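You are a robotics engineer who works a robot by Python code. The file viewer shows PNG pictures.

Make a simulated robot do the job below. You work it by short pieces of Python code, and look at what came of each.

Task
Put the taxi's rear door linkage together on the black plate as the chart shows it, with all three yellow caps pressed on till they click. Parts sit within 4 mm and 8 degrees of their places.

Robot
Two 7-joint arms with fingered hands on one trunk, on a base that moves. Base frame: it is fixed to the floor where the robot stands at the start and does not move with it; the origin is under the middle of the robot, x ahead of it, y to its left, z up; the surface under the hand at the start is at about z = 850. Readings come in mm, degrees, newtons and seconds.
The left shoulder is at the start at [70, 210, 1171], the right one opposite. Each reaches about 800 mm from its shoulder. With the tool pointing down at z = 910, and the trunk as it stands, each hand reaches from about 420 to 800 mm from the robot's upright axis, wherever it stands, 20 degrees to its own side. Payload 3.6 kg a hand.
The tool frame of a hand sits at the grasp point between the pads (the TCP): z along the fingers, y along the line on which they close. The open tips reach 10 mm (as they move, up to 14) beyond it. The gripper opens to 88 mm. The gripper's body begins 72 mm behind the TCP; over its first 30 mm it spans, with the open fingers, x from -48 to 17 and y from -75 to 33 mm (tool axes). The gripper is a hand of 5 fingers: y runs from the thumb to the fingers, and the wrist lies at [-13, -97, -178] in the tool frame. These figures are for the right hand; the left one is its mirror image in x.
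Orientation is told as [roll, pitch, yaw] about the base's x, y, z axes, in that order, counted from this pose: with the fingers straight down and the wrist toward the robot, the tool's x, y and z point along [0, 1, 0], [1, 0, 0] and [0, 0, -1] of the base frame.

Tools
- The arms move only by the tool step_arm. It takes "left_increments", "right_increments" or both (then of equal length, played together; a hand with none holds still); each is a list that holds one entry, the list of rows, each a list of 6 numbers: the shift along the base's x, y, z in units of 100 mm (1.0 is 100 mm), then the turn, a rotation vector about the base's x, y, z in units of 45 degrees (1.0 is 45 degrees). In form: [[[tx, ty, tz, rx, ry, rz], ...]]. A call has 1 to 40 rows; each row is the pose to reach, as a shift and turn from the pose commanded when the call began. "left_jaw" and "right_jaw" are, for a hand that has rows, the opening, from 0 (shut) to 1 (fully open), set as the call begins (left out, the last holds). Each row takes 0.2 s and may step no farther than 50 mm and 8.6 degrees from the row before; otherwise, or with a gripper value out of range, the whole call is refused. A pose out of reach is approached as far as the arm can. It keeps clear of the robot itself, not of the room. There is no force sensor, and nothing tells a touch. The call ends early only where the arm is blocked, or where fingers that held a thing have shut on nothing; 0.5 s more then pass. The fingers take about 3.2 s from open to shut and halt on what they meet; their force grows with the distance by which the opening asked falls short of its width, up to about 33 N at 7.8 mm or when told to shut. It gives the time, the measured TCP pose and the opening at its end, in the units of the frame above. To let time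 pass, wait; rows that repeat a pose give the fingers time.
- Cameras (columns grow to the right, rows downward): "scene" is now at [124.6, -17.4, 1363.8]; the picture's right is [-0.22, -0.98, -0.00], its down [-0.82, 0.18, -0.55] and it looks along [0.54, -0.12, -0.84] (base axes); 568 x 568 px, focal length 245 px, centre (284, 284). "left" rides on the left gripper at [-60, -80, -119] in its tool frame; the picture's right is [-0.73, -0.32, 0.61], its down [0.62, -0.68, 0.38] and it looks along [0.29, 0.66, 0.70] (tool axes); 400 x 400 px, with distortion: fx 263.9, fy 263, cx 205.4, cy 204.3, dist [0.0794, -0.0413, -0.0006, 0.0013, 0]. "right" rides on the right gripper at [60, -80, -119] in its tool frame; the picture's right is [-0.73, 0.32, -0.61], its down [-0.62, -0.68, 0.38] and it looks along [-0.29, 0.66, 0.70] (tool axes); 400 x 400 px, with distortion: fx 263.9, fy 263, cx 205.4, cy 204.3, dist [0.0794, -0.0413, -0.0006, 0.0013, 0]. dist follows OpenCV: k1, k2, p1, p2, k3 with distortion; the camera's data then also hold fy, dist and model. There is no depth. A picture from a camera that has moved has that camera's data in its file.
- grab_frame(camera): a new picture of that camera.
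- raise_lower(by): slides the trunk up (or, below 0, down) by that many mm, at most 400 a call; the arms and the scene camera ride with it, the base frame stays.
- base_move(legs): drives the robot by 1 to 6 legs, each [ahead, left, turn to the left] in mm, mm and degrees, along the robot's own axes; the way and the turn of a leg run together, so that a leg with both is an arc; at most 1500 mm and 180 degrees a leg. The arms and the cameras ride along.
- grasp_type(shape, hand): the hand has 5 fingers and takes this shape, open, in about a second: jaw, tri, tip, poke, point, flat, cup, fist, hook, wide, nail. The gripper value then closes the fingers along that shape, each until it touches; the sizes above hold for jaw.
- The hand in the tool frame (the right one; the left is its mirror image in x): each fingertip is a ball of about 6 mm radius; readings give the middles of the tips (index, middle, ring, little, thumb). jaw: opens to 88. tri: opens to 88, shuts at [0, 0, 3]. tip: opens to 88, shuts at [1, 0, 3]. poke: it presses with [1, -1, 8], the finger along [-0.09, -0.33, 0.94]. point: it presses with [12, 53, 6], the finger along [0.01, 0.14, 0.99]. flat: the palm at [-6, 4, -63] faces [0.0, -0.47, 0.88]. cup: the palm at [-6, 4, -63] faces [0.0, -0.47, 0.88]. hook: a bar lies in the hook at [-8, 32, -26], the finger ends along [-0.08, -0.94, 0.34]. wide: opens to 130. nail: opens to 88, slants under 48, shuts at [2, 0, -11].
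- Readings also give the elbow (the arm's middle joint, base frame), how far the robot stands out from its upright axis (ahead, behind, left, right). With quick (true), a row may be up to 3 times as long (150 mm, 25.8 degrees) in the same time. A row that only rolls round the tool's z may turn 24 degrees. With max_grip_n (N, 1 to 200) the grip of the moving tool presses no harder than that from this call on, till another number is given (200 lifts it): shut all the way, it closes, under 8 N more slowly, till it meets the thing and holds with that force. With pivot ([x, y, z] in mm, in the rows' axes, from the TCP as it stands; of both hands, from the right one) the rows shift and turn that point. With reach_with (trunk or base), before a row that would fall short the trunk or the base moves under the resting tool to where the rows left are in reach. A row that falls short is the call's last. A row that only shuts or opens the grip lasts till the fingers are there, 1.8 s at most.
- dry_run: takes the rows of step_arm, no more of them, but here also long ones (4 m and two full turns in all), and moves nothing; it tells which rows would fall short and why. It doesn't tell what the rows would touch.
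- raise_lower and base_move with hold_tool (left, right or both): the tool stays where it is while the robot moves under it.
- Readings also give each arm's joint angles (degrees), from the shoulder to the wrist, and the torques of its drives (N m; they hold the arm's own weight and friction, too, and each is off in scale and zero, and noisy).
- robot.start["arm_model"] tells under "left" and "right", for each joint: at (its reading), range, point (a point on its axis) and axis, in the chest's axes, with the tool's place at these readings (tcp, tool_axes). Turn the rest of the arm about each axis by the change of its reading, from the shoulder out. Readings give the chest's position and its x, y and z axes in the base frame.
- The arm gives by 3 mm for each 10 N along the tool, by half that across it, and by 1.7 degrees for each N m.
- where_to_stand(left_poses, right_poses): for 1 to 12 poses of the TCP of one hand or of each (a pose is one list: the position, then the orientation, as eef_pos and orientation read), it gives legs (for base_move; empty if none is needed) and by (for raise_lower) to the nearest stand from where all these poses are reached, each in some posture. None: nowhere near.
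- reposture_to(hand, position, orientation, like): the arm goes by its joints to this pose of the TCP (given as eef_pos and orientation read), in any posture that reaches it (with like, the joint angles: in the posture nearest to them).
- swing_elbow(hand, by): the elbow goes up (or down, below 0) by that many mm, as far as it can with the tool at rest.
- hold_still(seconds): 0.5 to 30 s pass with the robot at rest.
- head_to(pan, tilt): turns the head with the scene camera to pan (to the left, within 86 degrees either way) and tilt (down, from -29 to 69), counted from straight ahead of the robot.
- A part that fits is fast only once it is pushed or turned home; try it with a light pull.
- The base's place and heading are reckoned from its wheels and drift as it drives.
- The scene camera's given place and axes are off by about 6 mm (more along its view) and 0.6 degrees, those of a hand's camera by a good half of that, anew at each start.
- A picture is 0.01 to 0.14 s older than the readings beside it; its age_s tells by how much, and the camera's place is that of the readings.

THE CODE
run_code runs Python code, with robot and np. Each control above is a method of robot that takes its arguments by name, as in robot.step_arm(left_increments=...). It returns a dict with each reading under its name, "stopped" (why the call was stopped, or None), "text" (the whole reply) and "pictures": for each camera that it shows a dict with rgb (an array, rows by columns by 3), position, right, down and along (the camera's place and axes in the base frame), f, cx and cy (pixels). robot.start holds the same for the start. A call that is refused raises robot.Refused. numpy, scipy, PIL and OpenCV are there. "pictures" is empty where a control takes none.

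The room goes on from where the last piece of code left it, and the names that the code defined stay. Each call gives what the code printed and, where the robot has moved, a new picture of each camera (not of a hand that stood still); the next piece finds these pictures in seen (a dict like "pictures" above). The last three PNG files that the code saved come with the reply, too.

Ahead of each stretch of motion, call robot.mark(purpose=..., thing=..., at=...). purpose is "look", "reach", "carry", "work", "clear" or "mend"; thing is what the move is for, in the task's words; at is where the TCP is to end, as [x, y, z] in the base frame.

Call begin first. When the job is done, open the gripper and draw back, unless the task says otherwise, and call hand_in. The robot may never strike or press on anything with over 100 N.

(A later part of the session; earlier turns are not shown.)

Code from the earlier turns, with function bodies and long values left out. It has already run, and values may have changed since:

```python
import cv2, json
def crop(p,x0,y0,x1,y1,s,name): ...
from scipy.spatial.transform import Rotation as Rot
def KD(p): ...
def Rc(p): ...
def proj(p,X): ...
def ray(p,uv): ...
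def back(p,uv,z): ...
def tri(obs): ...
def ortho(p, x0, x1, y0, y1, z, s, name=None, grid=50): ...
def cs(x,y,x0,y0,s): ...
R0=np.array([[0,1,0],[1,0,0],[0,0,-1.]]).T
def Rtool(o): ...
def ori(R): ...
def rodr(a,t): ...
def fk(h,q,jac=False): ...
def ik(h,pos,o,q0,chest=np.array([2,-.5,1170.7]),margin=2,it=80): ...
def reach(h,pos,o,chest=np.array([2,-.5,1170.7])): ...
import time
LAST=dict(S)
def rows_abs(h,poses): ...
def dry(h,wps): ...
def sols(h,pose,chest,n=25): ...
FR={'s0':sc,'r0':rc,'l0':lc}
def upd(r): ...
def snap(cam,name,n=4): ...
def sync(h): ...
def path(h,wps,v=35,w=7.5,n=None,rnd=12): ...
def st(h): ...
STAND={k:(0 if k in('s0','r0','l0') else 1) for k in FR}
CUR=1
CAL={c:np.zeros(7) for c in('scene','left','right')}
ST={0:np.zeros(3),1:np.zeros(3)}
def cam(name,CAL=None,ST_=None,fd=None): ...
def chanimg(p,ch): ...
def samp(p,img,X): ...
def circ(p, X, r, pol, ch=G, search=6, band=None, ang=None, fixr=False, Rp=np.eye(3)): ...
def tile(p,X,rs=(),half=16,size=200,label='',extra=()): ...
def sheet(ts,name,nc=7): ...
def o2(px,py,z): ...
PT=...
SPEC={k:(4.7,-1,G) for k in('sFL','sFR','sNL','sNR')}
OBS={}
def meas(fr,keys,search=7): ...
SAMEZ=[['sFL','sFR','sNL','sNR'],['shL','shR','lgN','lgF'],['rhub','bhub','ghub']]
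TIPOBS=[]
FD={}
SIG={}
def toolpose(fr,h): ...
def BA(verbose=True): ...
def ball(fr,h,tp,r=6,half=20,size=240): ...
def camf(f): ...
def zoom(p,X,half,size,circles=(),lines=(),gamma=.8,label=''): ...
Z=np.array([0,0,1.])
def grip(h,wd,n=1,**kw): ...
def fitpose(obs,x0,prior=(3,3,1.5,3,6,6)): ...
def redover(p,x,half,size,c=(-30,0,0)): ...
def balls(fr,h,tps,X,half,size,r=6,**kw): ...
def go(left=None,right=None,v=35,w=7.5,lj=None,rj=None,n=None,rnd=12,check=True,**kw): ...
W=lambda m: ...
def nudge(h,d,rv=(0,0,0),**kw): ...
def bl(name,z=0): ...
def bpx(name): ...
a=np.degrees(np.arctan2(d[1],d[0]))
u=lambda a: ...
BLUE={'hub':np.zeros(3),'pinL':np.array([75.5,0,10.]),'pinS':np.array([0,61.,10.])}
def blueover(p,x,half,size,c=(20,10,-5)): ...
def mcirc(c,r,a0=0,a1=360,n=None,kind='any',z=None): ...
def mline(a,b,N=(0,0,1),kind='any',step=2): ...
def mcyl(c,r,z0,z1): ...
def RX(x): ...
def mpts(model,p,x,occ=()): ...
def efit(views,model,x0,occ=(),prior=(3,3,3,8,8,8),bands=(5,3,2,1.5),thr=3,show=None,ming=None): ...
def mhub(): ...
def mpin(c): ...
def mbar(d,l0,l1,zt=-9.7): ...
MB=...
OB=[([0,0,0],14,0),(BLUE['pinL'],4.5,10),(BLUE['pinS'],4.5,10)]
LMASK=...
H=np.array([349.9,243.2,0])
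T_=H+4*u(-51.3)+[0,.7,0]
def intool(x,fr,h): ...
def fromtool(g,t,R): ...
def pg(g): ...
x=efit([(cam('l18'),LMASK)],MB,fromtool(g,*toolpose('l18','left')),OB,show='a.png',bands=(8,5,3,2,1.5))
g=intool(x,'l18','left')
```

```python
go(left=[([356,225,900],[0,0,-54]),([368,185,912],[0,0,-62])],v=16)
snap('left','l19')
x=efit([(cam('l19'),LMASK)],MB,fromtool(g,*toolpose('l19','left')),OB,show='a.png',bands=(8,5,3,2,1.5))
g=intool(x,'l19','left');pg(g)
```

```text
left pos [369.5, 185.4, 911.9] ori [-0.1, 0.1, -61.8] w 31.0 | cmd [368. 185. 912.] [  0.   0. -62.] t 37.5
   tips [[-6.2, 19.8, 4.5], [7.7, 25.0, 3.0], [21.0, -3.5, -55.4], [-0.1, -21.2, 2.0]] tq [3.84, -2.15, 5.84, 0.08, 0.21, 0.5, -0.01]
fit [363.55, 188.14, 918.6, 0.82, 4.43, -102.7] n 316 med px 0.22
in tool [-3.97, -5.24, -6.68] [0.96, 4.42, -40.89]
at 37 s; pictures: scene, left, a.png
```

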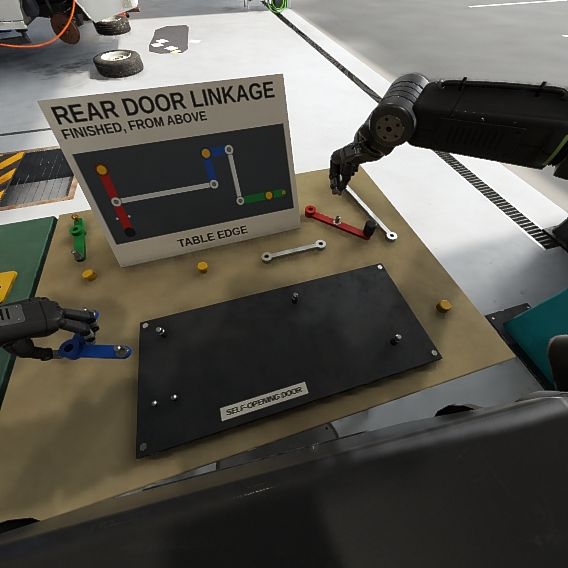

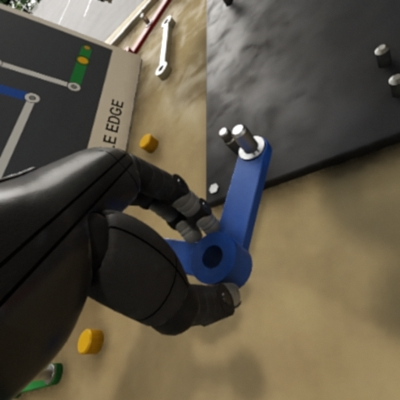

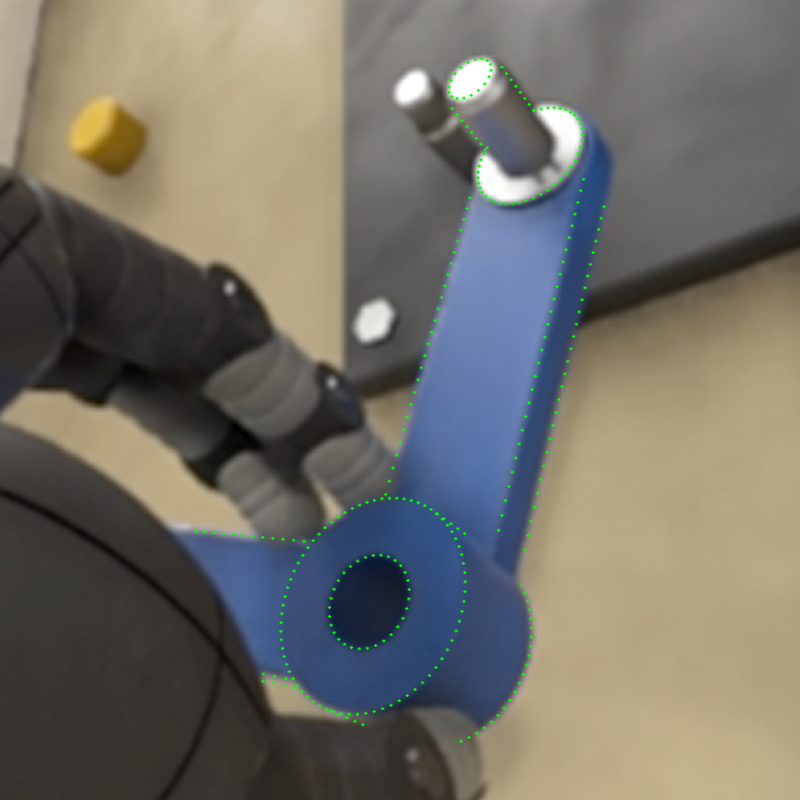

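```python
for i in range(4):
    r=robot.grab_frame(camera='left');p=r['pictures']['left'];print(r.get('time_s'),r.get('left_eef_pos'),r.get('left_orientation'),p['position'],p['along'].tolist(),p['age_s']);time.sleep(.3)
print(r.keys())
for f in FR:
    p=FR[f]
    if p['cam']!='scene':
        t,R=toolpose(f,p['cam']);print(f,R.T@(p['position']-t),np.round(R.T@p['along'],4).tolist())
print(FR['l19']['position'])
```

```text
None None None [ 278.8  228.  1028. ] [0.5649, -0.4436, -0.6958] 0.036
None None None [ 278.8  228.  1028. ] [0.5649, -0.4436, -0.6958] 0.036
None None None [ 278.8  228.  1028. ] [0.5649, -0.4436, -0.6958] 0.036
None None None [ 278.8  228.  1028. ] [0.5649, -0.4436, -0.6958] 0.036
dict_keys(['stopped', 'text', 'taken', 'pictures'])
r0 [  58.8  -79.8 -116.5] [-0.2903, 0.656, 0.6967]
l0 [ -61.3  -78.6 -116.7] [0.289, 0.6592, 0.6943]
r1 [  56.1  -80.1 -118.1] [-0.29, 0.6582, 0.6949]
l1 [ -60.1  -78.7 -117.4] [0.2913, 0.657, 0.6953]
r2 [  60.6  -79.5 -118.9] [-0.2916, 0.6577, 0.6946]
l2 [ -61.   -78.1 -117.3] [0.289, 0.6547, 0.6984]
r3 [  58.3  -79.8 -117. ] [-0.2886, 0.6557, 0.6977]
r4 [  59.2  -80.6 -117.3] [-0.2897, 0.6565, 0.6964]
l4 [ -60.3  -77.3 -116.8] [0.2899, 0.6564, 0.6966]
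r5 [  59.6  -81.2 -118.8] [-0.2886, 0.6571, 0.6963]
r6 [  58.6  -78.2 -116.7] [-0.2887, 0.6569, 0.6965]
r7 [  59.1  -79.7 -117.4] [-0.2909, 0.6564, 0.6961]
r8 [  57.5  -80.7 -117.6] [-0.2907, 0.6577, 0.6948]
l8 [ -60.5  -78.7 -116.2] [0.2891, 0.6578, 0.6954]
l9 [ -60.4  -79.4 -117.5] [0.2909, 0.6565, 0.6959]
l10 [ -59.2  -79.  -117.6] [0.291, 0.6571, 0.6952]
l11 [ -59.2  -80.8 -118.6] [0.2871, 0.6579, 0.6963]
l12 [ -59.2  -80.3 -118.3] [0.2916, 0.6557, 0.6964]
l13 [ -58.8  -79.6 -117.8] [0.2885, 0.6568, 0.6966]
l14 [ -59.7  -79.4 -117.8] [0.2909, 0.6573, 0.6952]
l14b [ -59.7  -79.4 -117.8] [0.2909, 0.6573, 0.6952]
l15 [ -60.5  -81.5 -117.9] [0.2908, 0.6584, 0.6943]
l15b [ -60.5  -81.5 -117.9] [0.2908, 0.6584, 0.6943]
l16 [ -61.1  -79.3 -117.1] [0.2898, 0.6579, 0.6952]
l17 [ -60.1  -80.5 -117.5] [0.2895, 0.6586, 0.6945]
l18 [ -58.4  -78.7 -117.7] [0.2887, 0.6573, 0.6961]
l19 [ -60.   -80.6 -115.9] [0.2894, 0.6591, 0.6941]
[ 278.8  228.  1028. ]
at 37 s; pictures: none, as the robot has not moved
```

```python
MOUNT={}
for h in('left','right'):
    L=[(Rtool(p[h+'_ori']).T@(p['position']-p[h+'_pos']),Rtool(p[h+'_ori']).T@Rc(p).T) for p in FR.values() if p['cam']==h]
    MOUNT[h]=(np.mean([a for a,b in L],0),Rot.from_matrix([b for a,b in L]).mean().as_matrix()); print(MOUNT[h][0])
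def toolpose(fr,h):
    p=FR[fr]
    if p['cam']==h:
        R=Rc(p).T@MOUNT[h][1].T; return p['position']-R@MOUNT[h][0],R
    return p[h+'_pos'],Rtool(p[h+'_ori'])
g=intool(x,'l19','left');pg(g)
def toolfor(g,xt):
    R=RX(xt)@g[1].T; return xt[:3]-R@g[0],R
PANG=np.degrees(np.arctan2(*(PT['sFR']+PT['sNR']-PT['sFL']-PT['sNL'])[:2]*[1,-1]));print(PANG)
MP=[mcirc([0,0,0],3.4),mcyl([0,0,0],4,-7,-1.5),mcyl([0,0,0],5.5,-26,-12),mcirc([0,0,-27],5.5,kind='front')]
OP=[([0,0,0],4,0),([0,0,0],5.5,-10.5)]
xp=efit([camf('l4'),camf('l9'),camf('l10'),cam('l18'),camf('s2'),camf('s0')],MP,np.r_[382.5,68.5,887,0,0,0],OP,prior=(3,3,3,.01,.01,.01),bands=(3,2,1.5,1),show='a.png')
PT['rpost']=xp[:3]
xp=efit([camf(f) for f in('s0','s1','s2','s4')],MP,np.r_[PT['rpost']+259.5*u(PANG-90),0,0,0],OP,prior=(3,3,.3,.01,.01,.01),bands=(2,1.5,1),show='b.png')
PT['bpost']=xp[:3]
t,R=toolfor(g,np.r_[PT['bpost'][:2],931,-.7,.55,180+PANG]);print(t,ori(R))
```

```text
[ -60.   -79.5 -117.4]
[  58.7  -80.  -117.6]
in tool [-3.93, -4.43, -8.08] [0.86, 4.47, -40.82]
4.010869594680948
fit [382.95, 69.49, 886.17, 0.0, 0.0, 0.0] n 372 med px 0.34
fit [398.81, -189.29, 886.11, -0.0, 0.0, 0.0] n 219 med px 0.23
[ 397.9 -195.   922.8] [  -3.7   -1.9 -135. ]
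at 37 s; pictures: a.png, b.png
```

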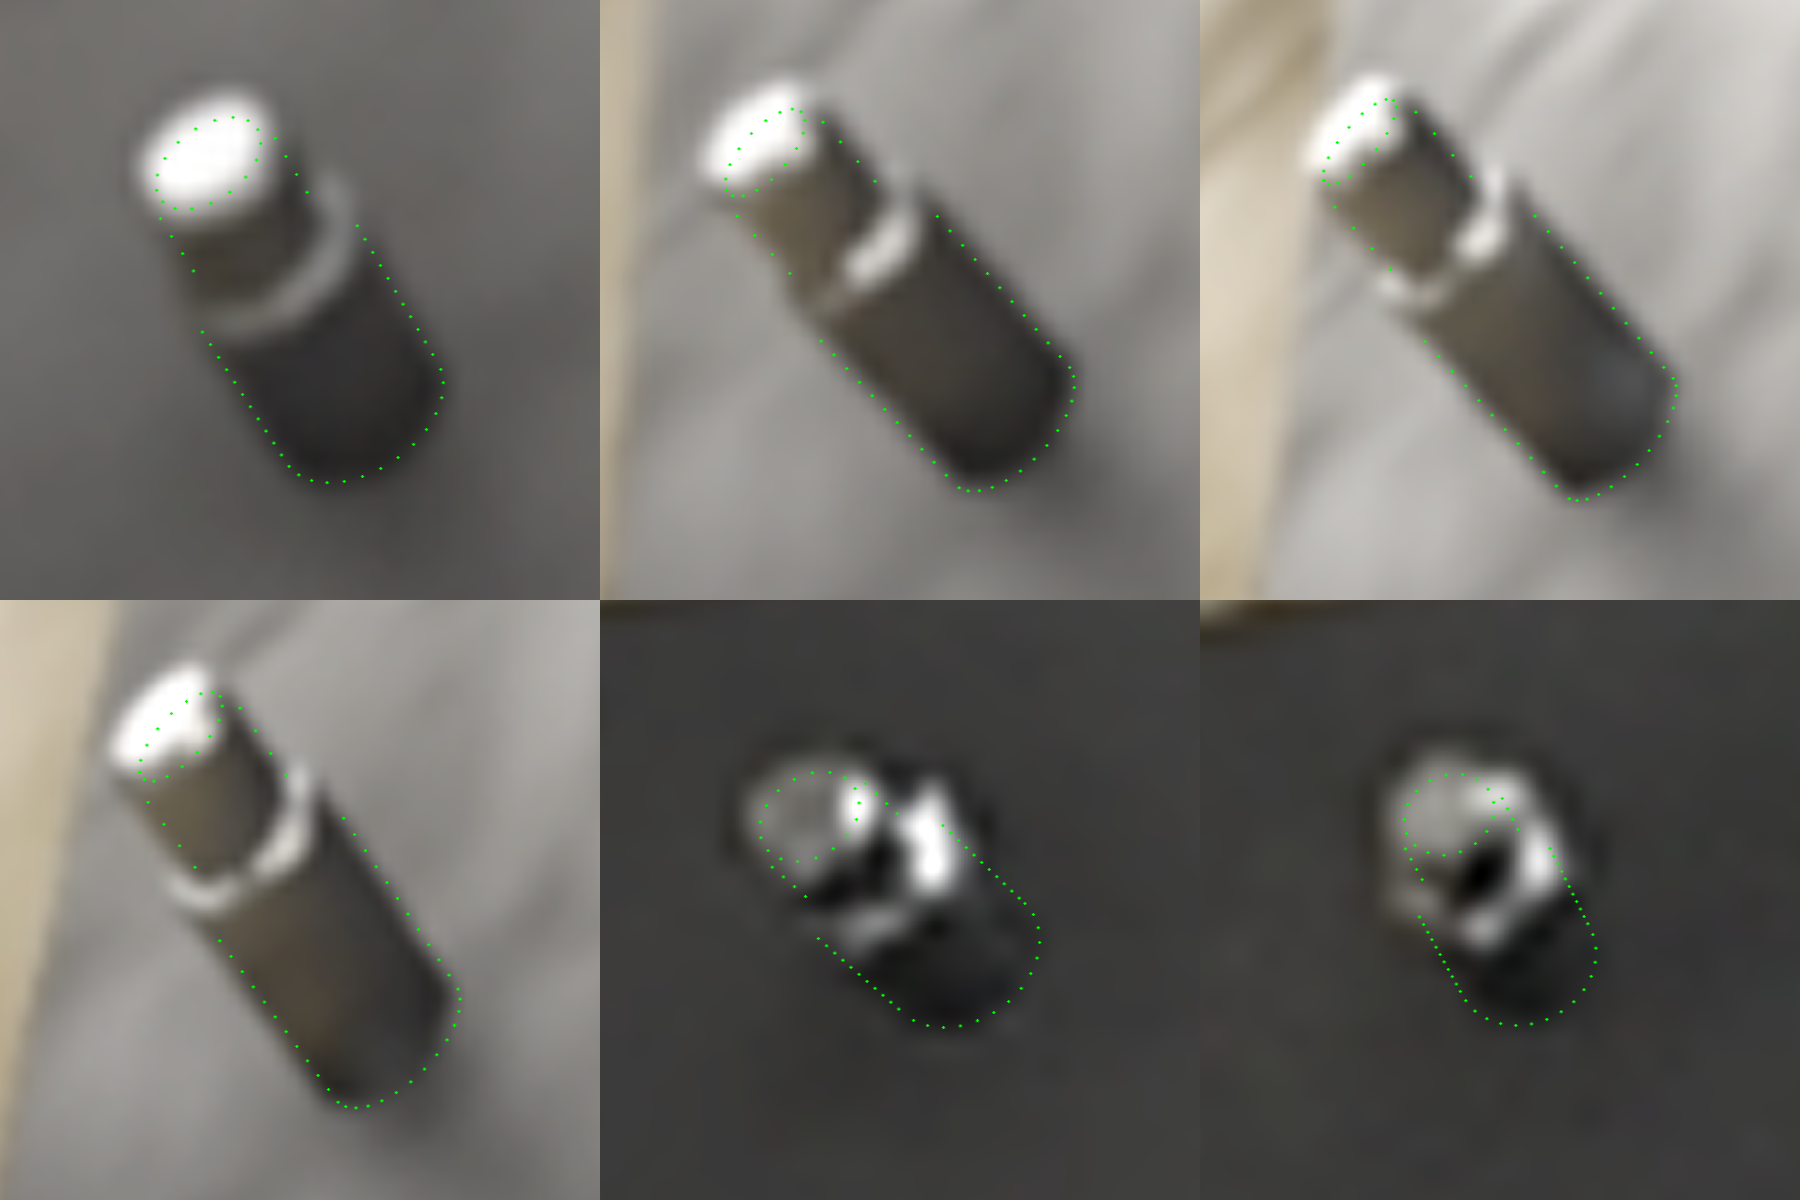

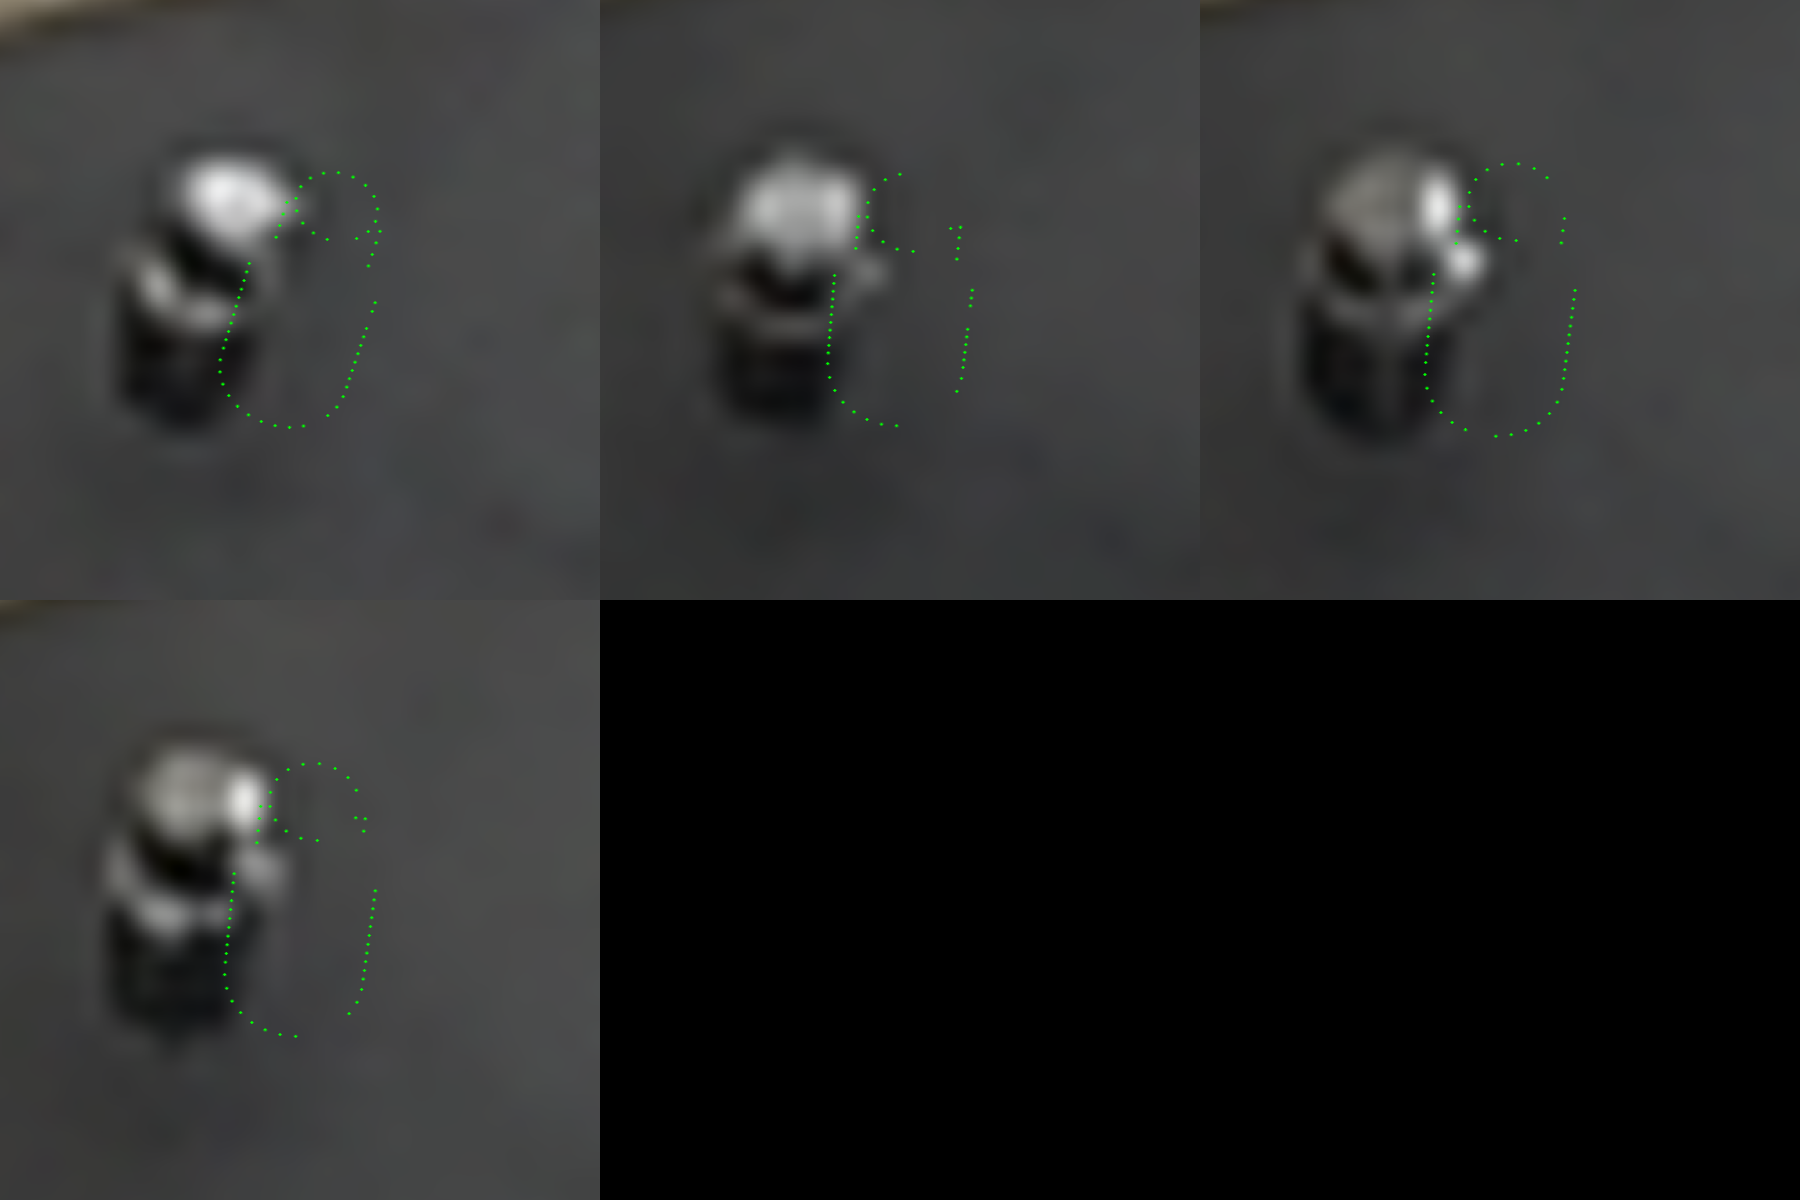

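```python
MP=[mcirc([0,0,0],3.5),mcyl([0,0,0],4,-7.5,-1.5),mcyl([0,0,0],5.5,-26,-12),mcirc([0,0,-27.5],5.5,kind='front')]
PT['rpost'][2]=887
xp=efit([camf(f) for f in('s0','s1','s2','s4')],MP,np.r_[PT['rpost']+250*u(PANG-90),0,0,0],OP,prior=(3,3,.1,.01,.01,.01),bands=(2,1.5,1))
PT['bpost']=xp[:3]
t,R=toolfor(g,np.r_[PT['bpost'][:2],930,-.7,.55,180+PANG]);print(t,ori(R))
go(left=[([405,20,918],[-3.7,-1.9,-92]),(t,R)],v=24,w=5,rnd=30)
snap('left','l20');snap('scene','s20')
x=efit([(cam('l20'),LMASK)],MB,fromtool(g,*toolpose('l20','left')),OB,show='a.png',bands=(8,5,3,2,1.5))
g=intool(x,'l20','left');pg(g)
sheet([zoom(cam('l20'),PT['bpost'],50,800,[(PT['bpost'],3.5),(PT['bpost']-27.5*Z,5.5)]),zoom(cam('s20'),PT['bpost'],60,800,[(PT['bpost'],3.5),(x[:3],6)])],'b.png')
```

```text
fit [400.46, -180.29, 887.01, 0.0, -0.0, -0.0] n 262 med px 0.25
[ 399.5 -186.   921.8] [  -3.7   -1.9 -135. ]
STOPPED stopped in row 10 (left hand): the held thing left the tool; the commanded pose is now the measured one
left pos [403.3, -5.0, 919.0] ori [-3.7, -2.0, -97.1] w 2.7 | cmd [403.3  -5.  919. ] [ -3.7  -2.  -97.1] t 39.9
   tips [[-7.7, 6.5, 4.2], [7.9, 11.1, 3.0], [20.8, -5.8, -45.5], [-0.1, -8.2, 3.2]] tq [11.5, -0.63, 5.89, -0.02, 0.32, 0.31, 0.03]
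fit [402.34, 2.23, 927.35, -13.25, -15.35, -138.4] n 135 med px 0.35
in tool [-3.91, -6.38, -7.21] [-11.79, -11.6, -41.75]
at 40 s; pictures: scene, left, a.png, b.png
```

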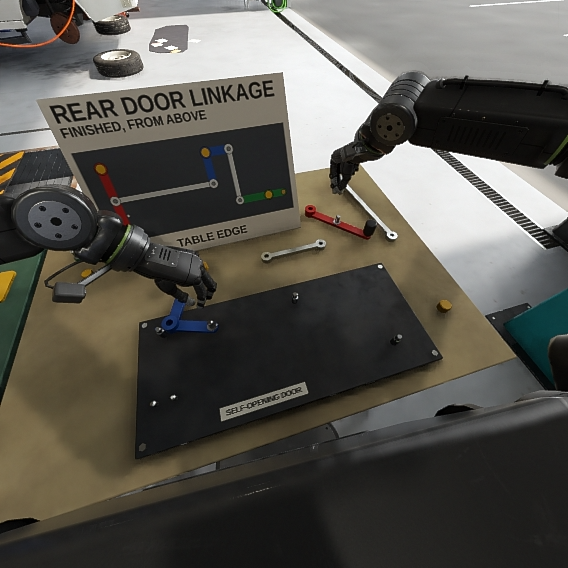

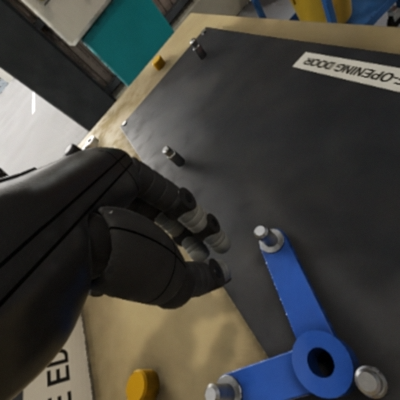

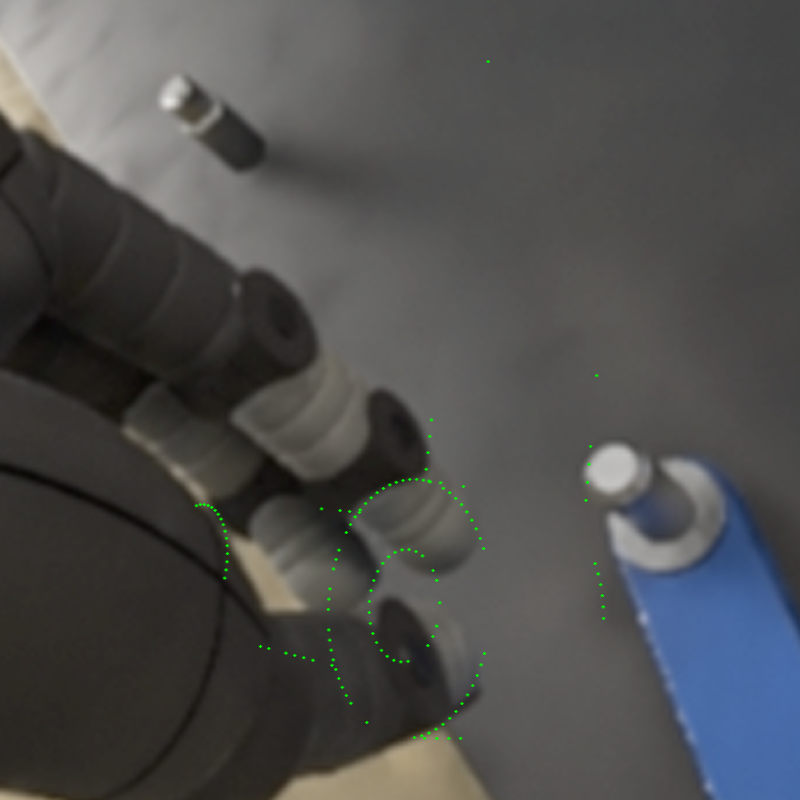

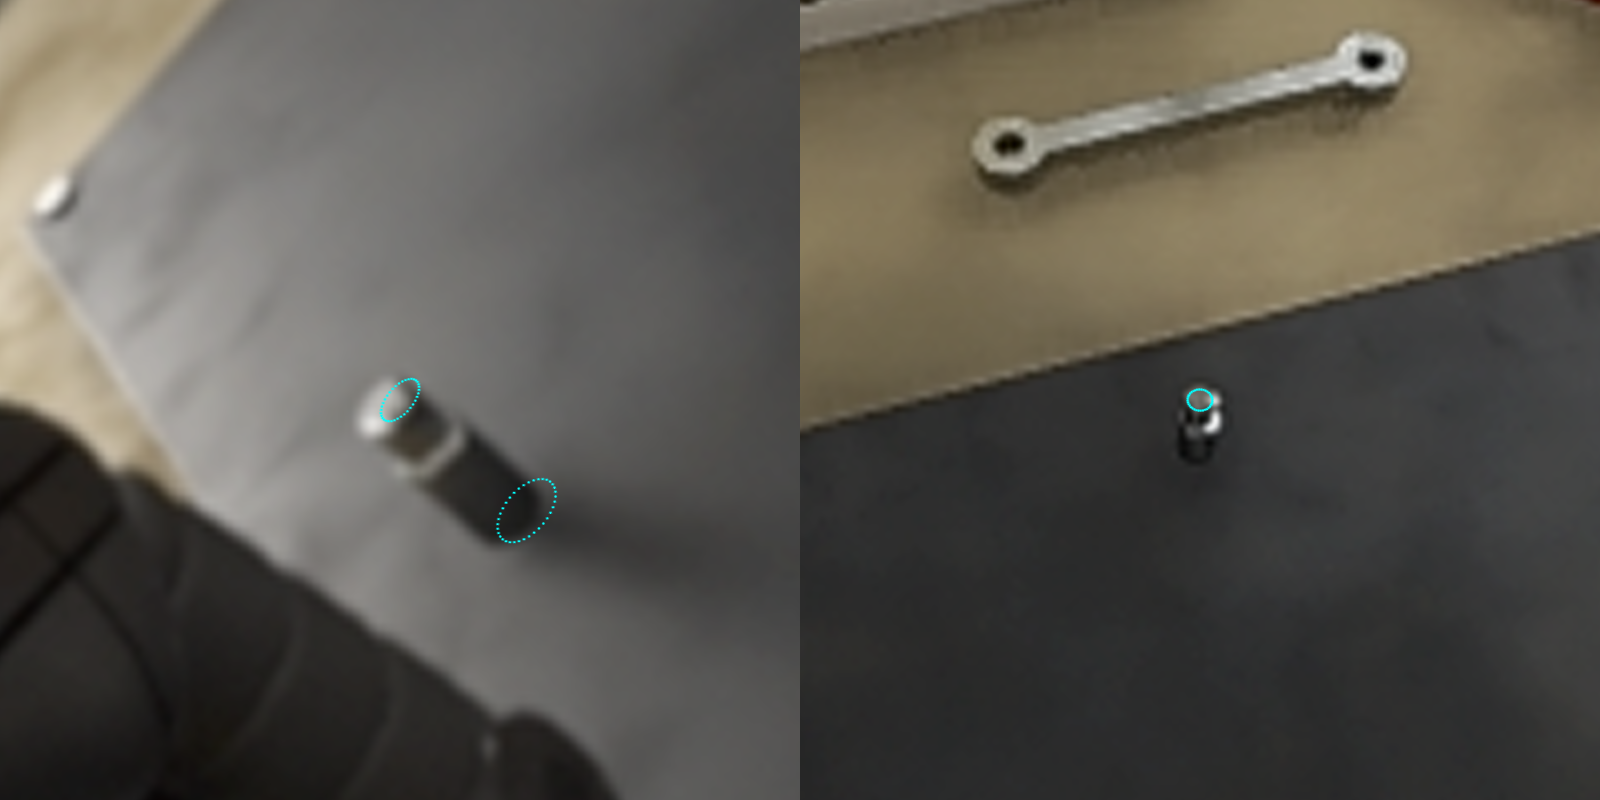

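```python
for f,x0 in(('l16',[349.97,243.15,868.71,-.76,.59,-95.78]),('l17',[347.07,242.2,868.69,-.75,.73,-93.18]),('l18',[346.92,241.37,882.01,.19,3.75,-92.49]),('l19',[363.55,188.14,918.6,.82,4.43,-102.7])):
    x0=np.array(x0);p=cam(f);H,rr,e=circ(p,x0[:3],6.1,1,[0,0,1],search=1,Rp=RX(x0));Pn,r2,e=circ(p,x0[:3]+RX(x0)@BLUE['pinL'],3.5,-1,search=1,Rp=RX(x0))
    print(f,np.round(proj(p,H),2).tolist(),np.round(proj(p,Pn),2).tolist());pg(intool(x0,f,'left'))
ims=[cv2.resize((255*(FR[f]['rgb'][190:330,140:280]/255.)**.55).astype(np.uint8),None,fx=5,fy=5,interpolation=cv2.INTER_CUBIC) for f in('l16','l17','l18','l19')]
sheet(ims,'a.png',2)
crop(FR['l20'],100,130,400,400,4,'b.png');crop(FR['s20'],130,240,250,350,9,'c.png')
```

```text
l16 [207.72, 259.59] [234.92, 126.94]
in tool [-1.02, -4.39, -8.32] [-0.7, 0.73, -44.51]
l17 [210.08, 258.41] [232.55, 126.31]
in tool [-2.68, -4.89, -8.67] [-0.74, 0.97, -41.91]
l18 [211.79, 256.79] [236.76, 129.01]
in tool [-3.57, -4.24, -7.75] [0.39, 3.76, -41.14]
l19 [212.25, 256.62] [237.4, 129.57]
in tool [-3.93, -4.43, -8.08] [0.86, 4.47, -40.82]
at 40 s; pictures: a.png, b.png, c.png
```

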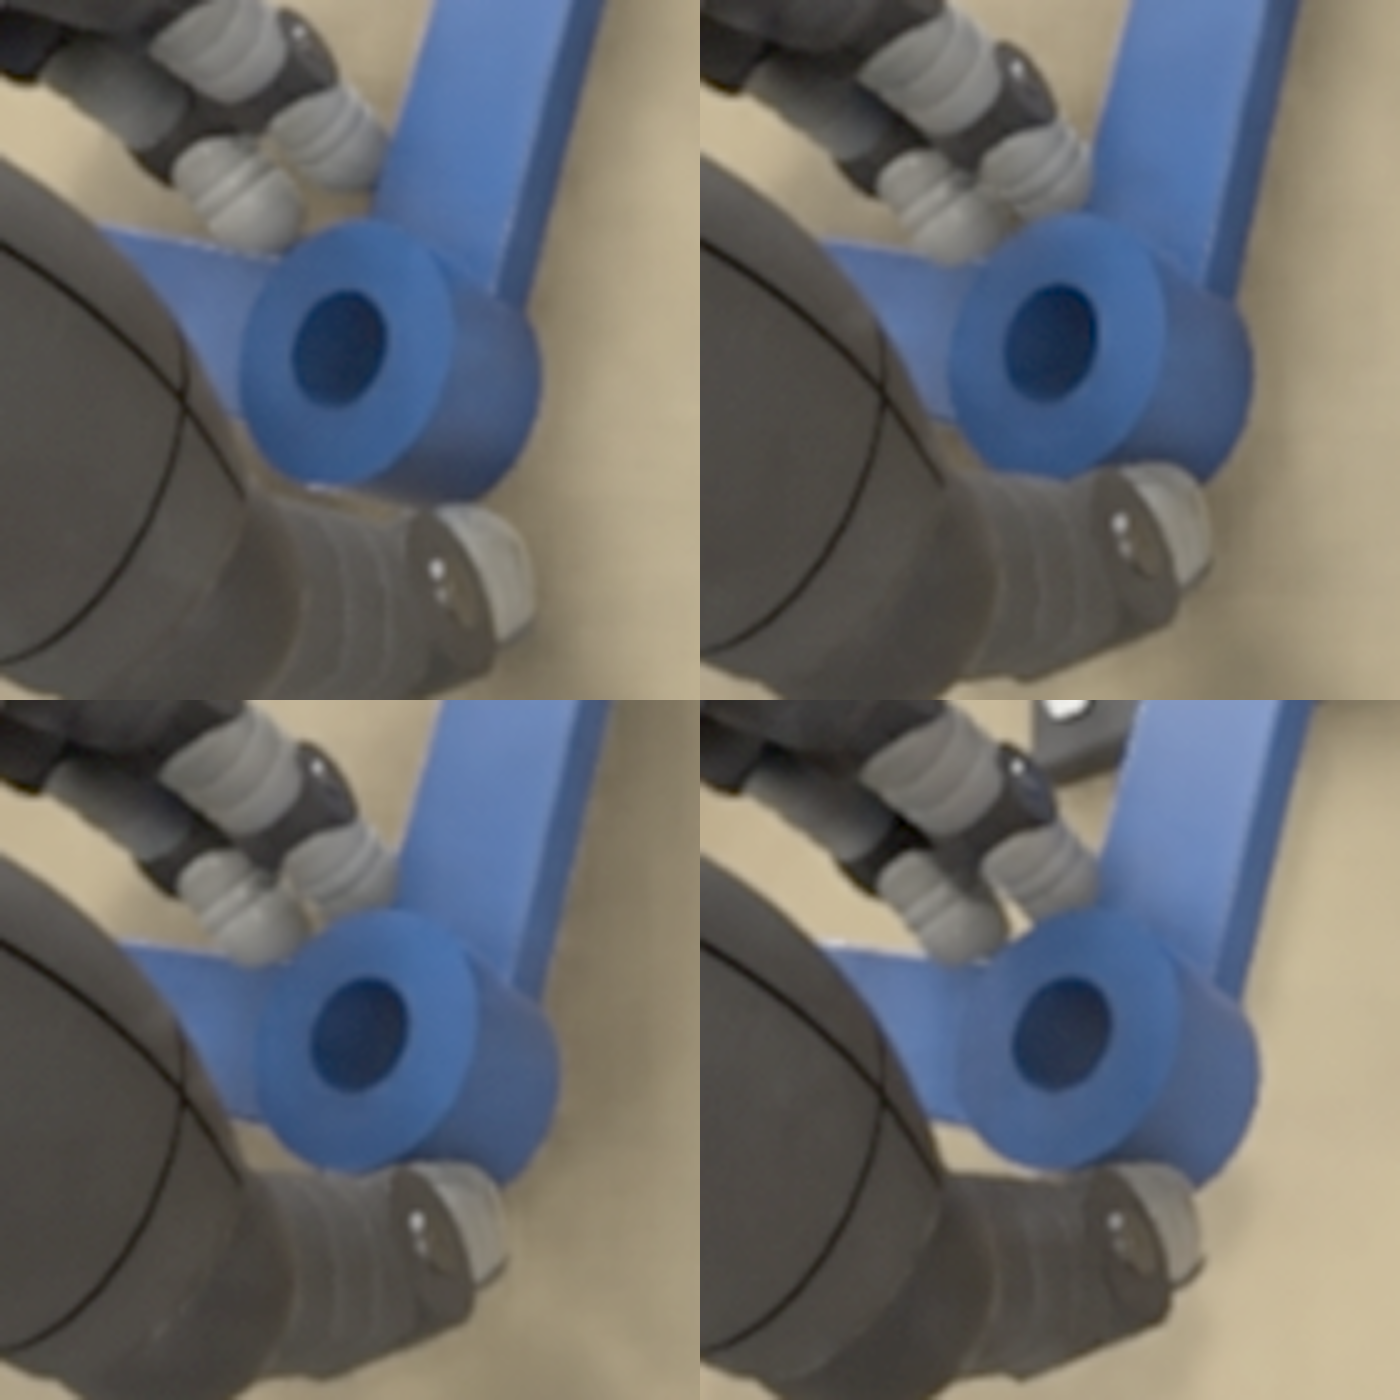

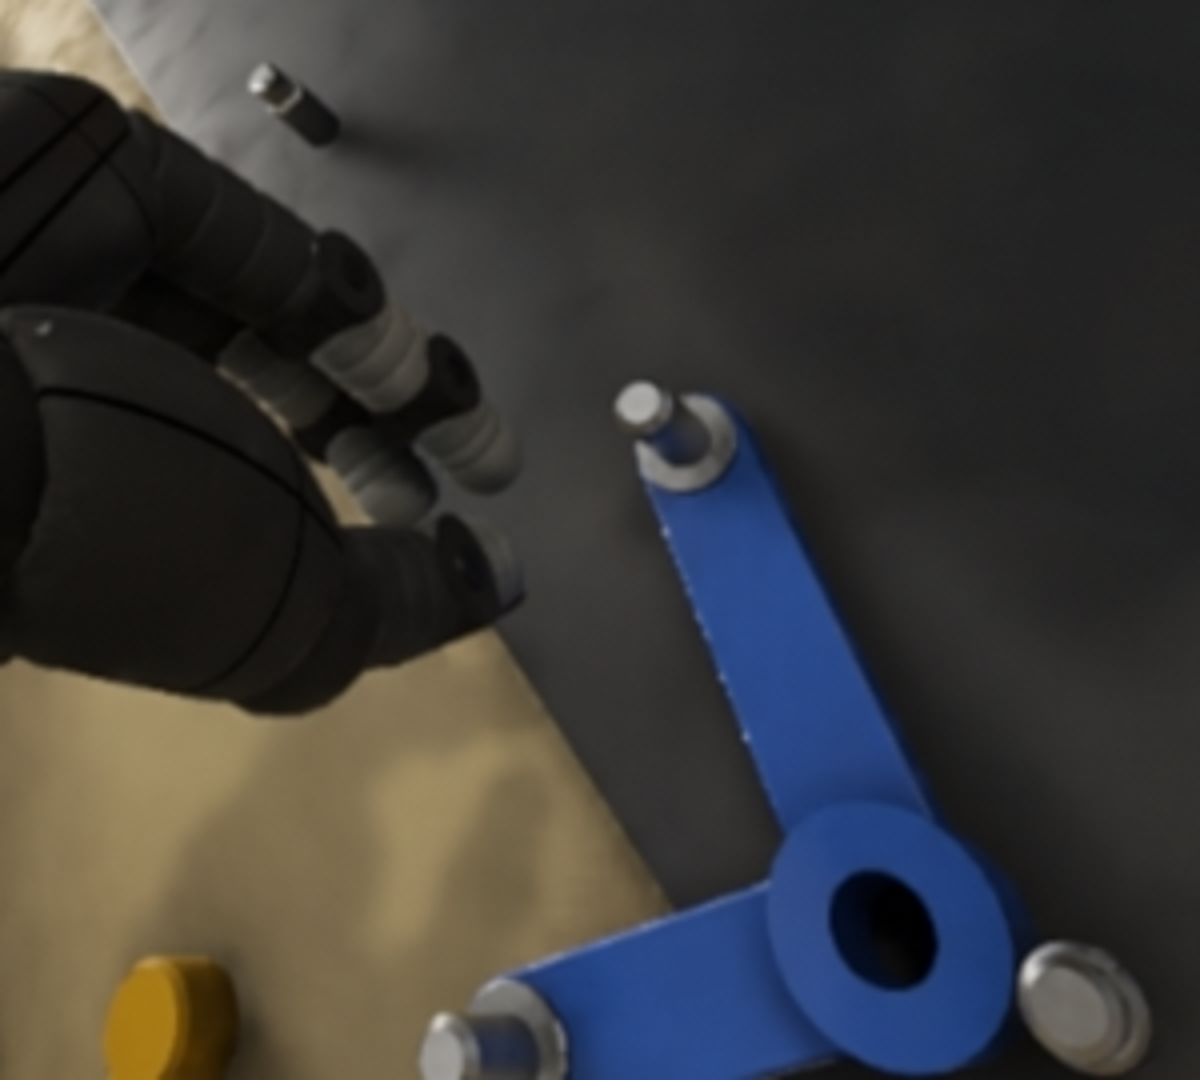

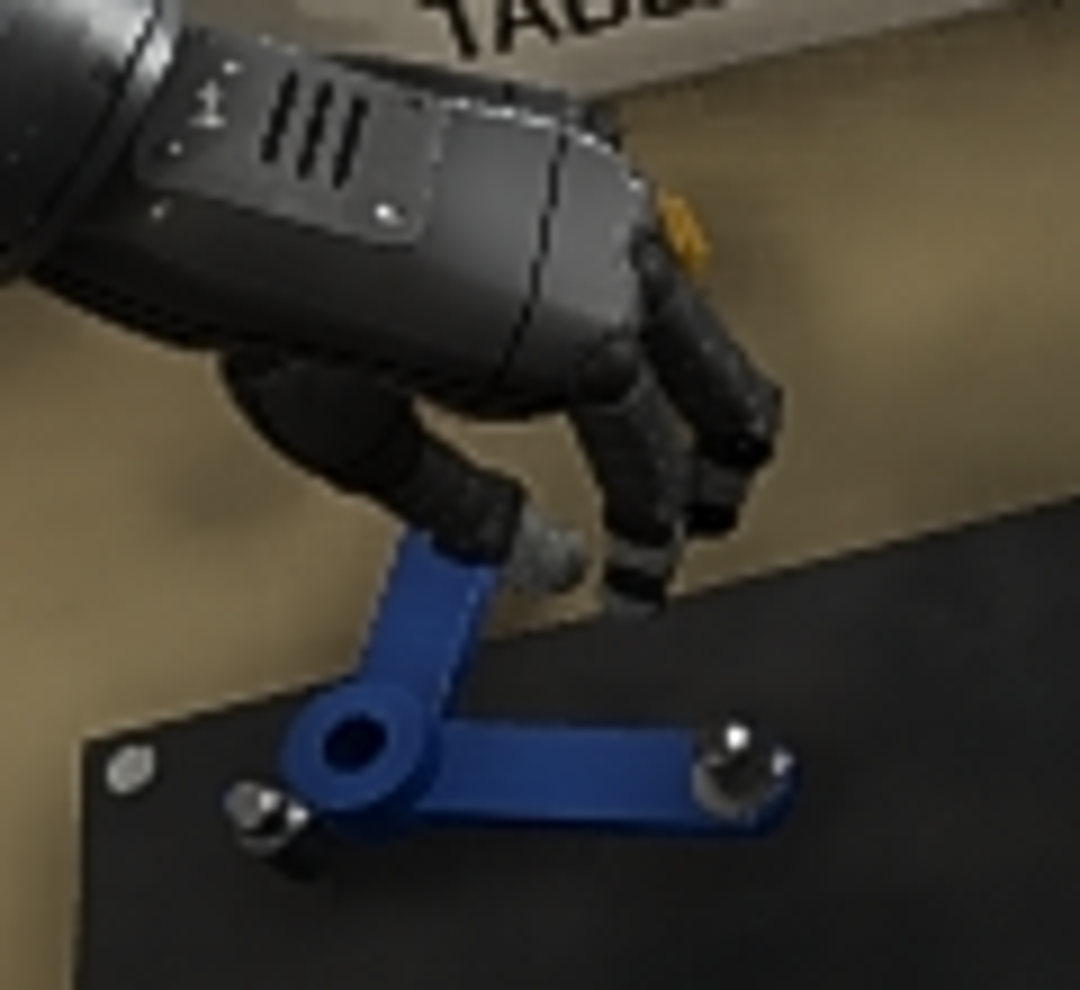

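```python
import inspect
FDS=np.array([.55,.55,.55,.07,.07,.07])
from scipy.sparse import lil_matrix
def BA(verbose=False,show=None):
    frs=sorted({f for f,k in OBS}); keys=[k for k in PT if any(kk==k for f,kk in OBS)]; cams=list(CAL); sts=[s for s in ST if s!=CUR]
    by={f:[k for k in keys if (f,k) in OBS] for f in frs}
    P0=np.array([PT[k] for k in keys]);iS=21;iP=iS+3*len(sts);iF=iP+3*len(keys)
    x=np.r_[np.concatenate([CAL[c] for c in cams]),np.concatenate([ST[s] for s in sts]),P0.ravel(),np.concatenate([FD.get(f,np.zeros(6)) for f in frs])]
    def un(x):
        S_={s:x[iS+3*j:iS+3*j+3] for j,s in enumerate(sts)};S_[CUR]=np.zeros(3)
        return {c:x[7*j:7*j+7] for j,c in enumerate(cams)},S_,dict(zip(keys,x[iP:iF].reshape(-1,3))),dict(zip(frs,x[iF:].reshape(-1,6)))
    B=[]
    for f in frs:
        def fn(x,f=f):
            C,S_,Pn,F=un(x);e=proj(cam(f,C,S_,F[f]),[Pn[k] for k in by[f]])-np.array([OBS[f,k] for k in by[f]])
            return (e/np.array([SIG.get((f,k),SIG.get(k,.2)) for k in by[f]])[:,None]).ravel()
        c=cams.index(FR[f]['cam']);idx=list(range(7*c,7*c+7))+list(range(iF+6*frs.index(f),iF+6*frs.index(f)+6));s=STAND.get(f,CUR)
        if s in sts: idx+=list(range(iS+3*sts.index(s),iS+3*sts.index(s)+3))
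        for k in by[f]: idx+=list(range(iP+3*keys.index(k),iP+3*keys.index(k)+3))
        B.append((fn,idx,True,f))
    for f,h,tp,uv,sg in TIPOBS:
        def fn(x,f=f,h=h,tp=tp,uv=uv,sg=sg):
            t,R=toolpose(f,h);return (proj(cam(f,un(x)[0],{s:np.zeros(3) for s in ST}),t+R@tp)-uv)/sg
        c=cams.index(FR[f]['cam']);B.append((fn,list(range(7*c,7*c+7)),True,None))
    def pri(x):
        C,S_,Pn,F=un(x);o=[C[c]/(np.array([4,4,15,.5,.5,.5,.3]) if c=='scene' else np.array([2.2,2.2,5,.3,.3,.3,.3])) for c in cams]+[S_[s]/[6,6,.6] for s in sts]+[(x[iF:].reshape(-1,6)/FDS).ravel(),(x[iP:iF]-P0.ravel())/50]
        for g_ in SAMEZ:
            z=np.array([Pn[k][2] for k in g_ if k in Pn])
            if len(z):o.append((z-z.mean())/.15)
        return np.concatenate(o)
    B.append((pri,list(range(len(x))),False,None))
    for it in range(5):
        A=np.zeros((len(x),len(x)));b=np.zeros(len(x));cost=0
        for fn,idx,rob,f in B:
            e=fn(x);J=np.zeros((len(e),len(idx)))
            for j,i in enumerate(idx):
                y=x.copy();y[i]+=1e-4;J[:,j]=(fn(y)-e)/1e-4
            w=1/(1+(e/2.5)**2) if rob and it else np.ones(len(e));A[np.ix_(idx,idx)]+=J.T@(J*w[:,None]);b[idx]+=J.T@(w*e);cost+=(w*e*e).sum()
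            if it==4 and f and np.abs(e).max()>2.5: print('  big',f,{k:np.round(v,1).tolist() for k,v in zip(by[f],e.reshape(-1,2)) if np.abs(v).max()>2.5})
        x=x-np.linalg.solve(A,b)
    C,S_,Pn,F=un(x);sd=un(np.sqrt(np.diag(np.linalg.inv(A))));CAL.update(C);ST.update(S_);PT.update(Pn);FD.update(F)
    print('chi2 %.0f'%cost,'obs',2*len(OBS),'FD rms',np.round(np.sqrt((x[iF:].reshape(-1,6)**2).mean(0)),2).tolist())
    for c in cams: print(c,np.round(C[c],2).tolist(),np.round(sd[0][c],2).tolist())
    print({k:np.round(v,2).tolist() for k,v in ST.items()})
    for k in (show or keys): print(k,Pn[k],sd[2][k])
for f in FR: STAND.setdefault(f,1)
p=cam('l20');PT['bhub2']=back(p,cs(884,929,100,130,4),877);SPEC['bhub2']=(6,1,[0,0,1])
PT['capM']=back(p,cs(143,1018,100,130,4),865);SPEC['capM']=(11,-1,[.5,.5,-1])
PT['gpost']=PT['bpost']-130*u(PANG)+145*u(PANG-90);SPEC['bpost']=SPEC['gpost']=SPEC['rpost'];SAMEZ.append(['rpost','bpost','gpost'])
ts=meas('l20',['bhub2'],2)+meas('s20',['bhub2','sFL','sFR','sNL','sNR','shL','shR','lgN','rhub2'],5)
for f in('l15','l16','l17','l18','l19'): ts+=meas(f,['sFL'],3)
ts+=meas('l19',['shL'],5)
sheet(ts,'a.png',8)
def mpost(f,k,show=None,x0=None,bands=(3,2,1.5,1),mask=None):
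    p=cam(f);xp=efit([(p,mask)],MP,np.r_[PT[k] if x0 is None else x0,0,0,0],OP,prior=(3,3,.5,.01,.01,.01),bands=bands,show=show)
    OBS[f,k]=proj(p,xp[:3]);return xp[:3],zoom(p,xp[:3]-12*Z,max(10,22*p['f']/np.linalg.norm(xp[:3]-p['position'])),300,[(xp[:3],3.5),(xp[:3]-10.5*Z,5.5),(xp[:3]-27.5*Z,5.5)],label=f+k)
for k in('rpost','bpost','gpost'):SIG[k]=.3
ts=[mpost(f,'rpost')[1] for f in('l4','l9','l10','l18')]+[mpost('l20','rpost',x0=back(p,cs(1069,1002,100,130,4),887),bands=(1.5,1))[1],mpost('l20','bpost')[1],mpost('l20','gpost',x0=back(p,np.array([194,42.]),887))[1]]+[mpost(f,k,bands=(2,1.5,1))[1] for f in('s0','s2','s20') for k in('rpost','bpost','gpost')]
sheet(ts,'b.png',6)
```

```text
fit [381.79, 70.13, 887.22, 0.0, 0.0, 0.0] n 70 med px 0.26
fit [382.08, 70.46, 887.51, 0.0, -0.0, 0.0] n 70 med px 0.25
fit [382.53, 70.87, 887.73, 0.0, -0.0, -0.0] n 70 med px 0.28
fit [382.59, 70.8, 888.06, 0.0, -0.0, -0.0] n 70 med px 0.38
fit [384.59, 68.37, 887.27, -0.0, -0.0, -0.0] n 68 med px 0.52
fit [402.66, -181.66, 887.27, -0.0, 0.0, -0.0] n 70 med px 0.23
fit [282.22, -336.08, 887.4, -0.0, -0.0, 0.0] n 70 med px 0.17
fit [383.18, 68.54, 887.0, -0.0, 0.0, 0.0] n 70 med px 0.22
fit [400.78, -180.97, 887.02, 0.0, -0.0, 0.0] n 70 med px 0.17
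fit [280.88, -335.1, 887.05, 0.0, 0.0, -0.0] n 70 med px 0.15
fit [382.65, 69.34, 887.0, 0.0, 0.0, -0.0] n 70 med px 0.25
fit [400.04, -180.09, 887.02, 0.0, -0.0, 0.0] n 70 med px 0.29
fit [280.49, -334.47, 887.03, -0.0, 0.0, -0.0] n 69 med px 0.16
fit [382.35, 68.65, 887.01, -0.0, -0.0, 0.0] n 69 med px 0.23
fit [400.31, -180.78, 887.02, 0.0, -0.0, -0.0] n 70 med px 0.28
fit [280.61, -334.58, 887.04, 0.0, 0.0, 0.0] n 69 med px 0.19
at 40 s; pictures: a.png, b.png
```

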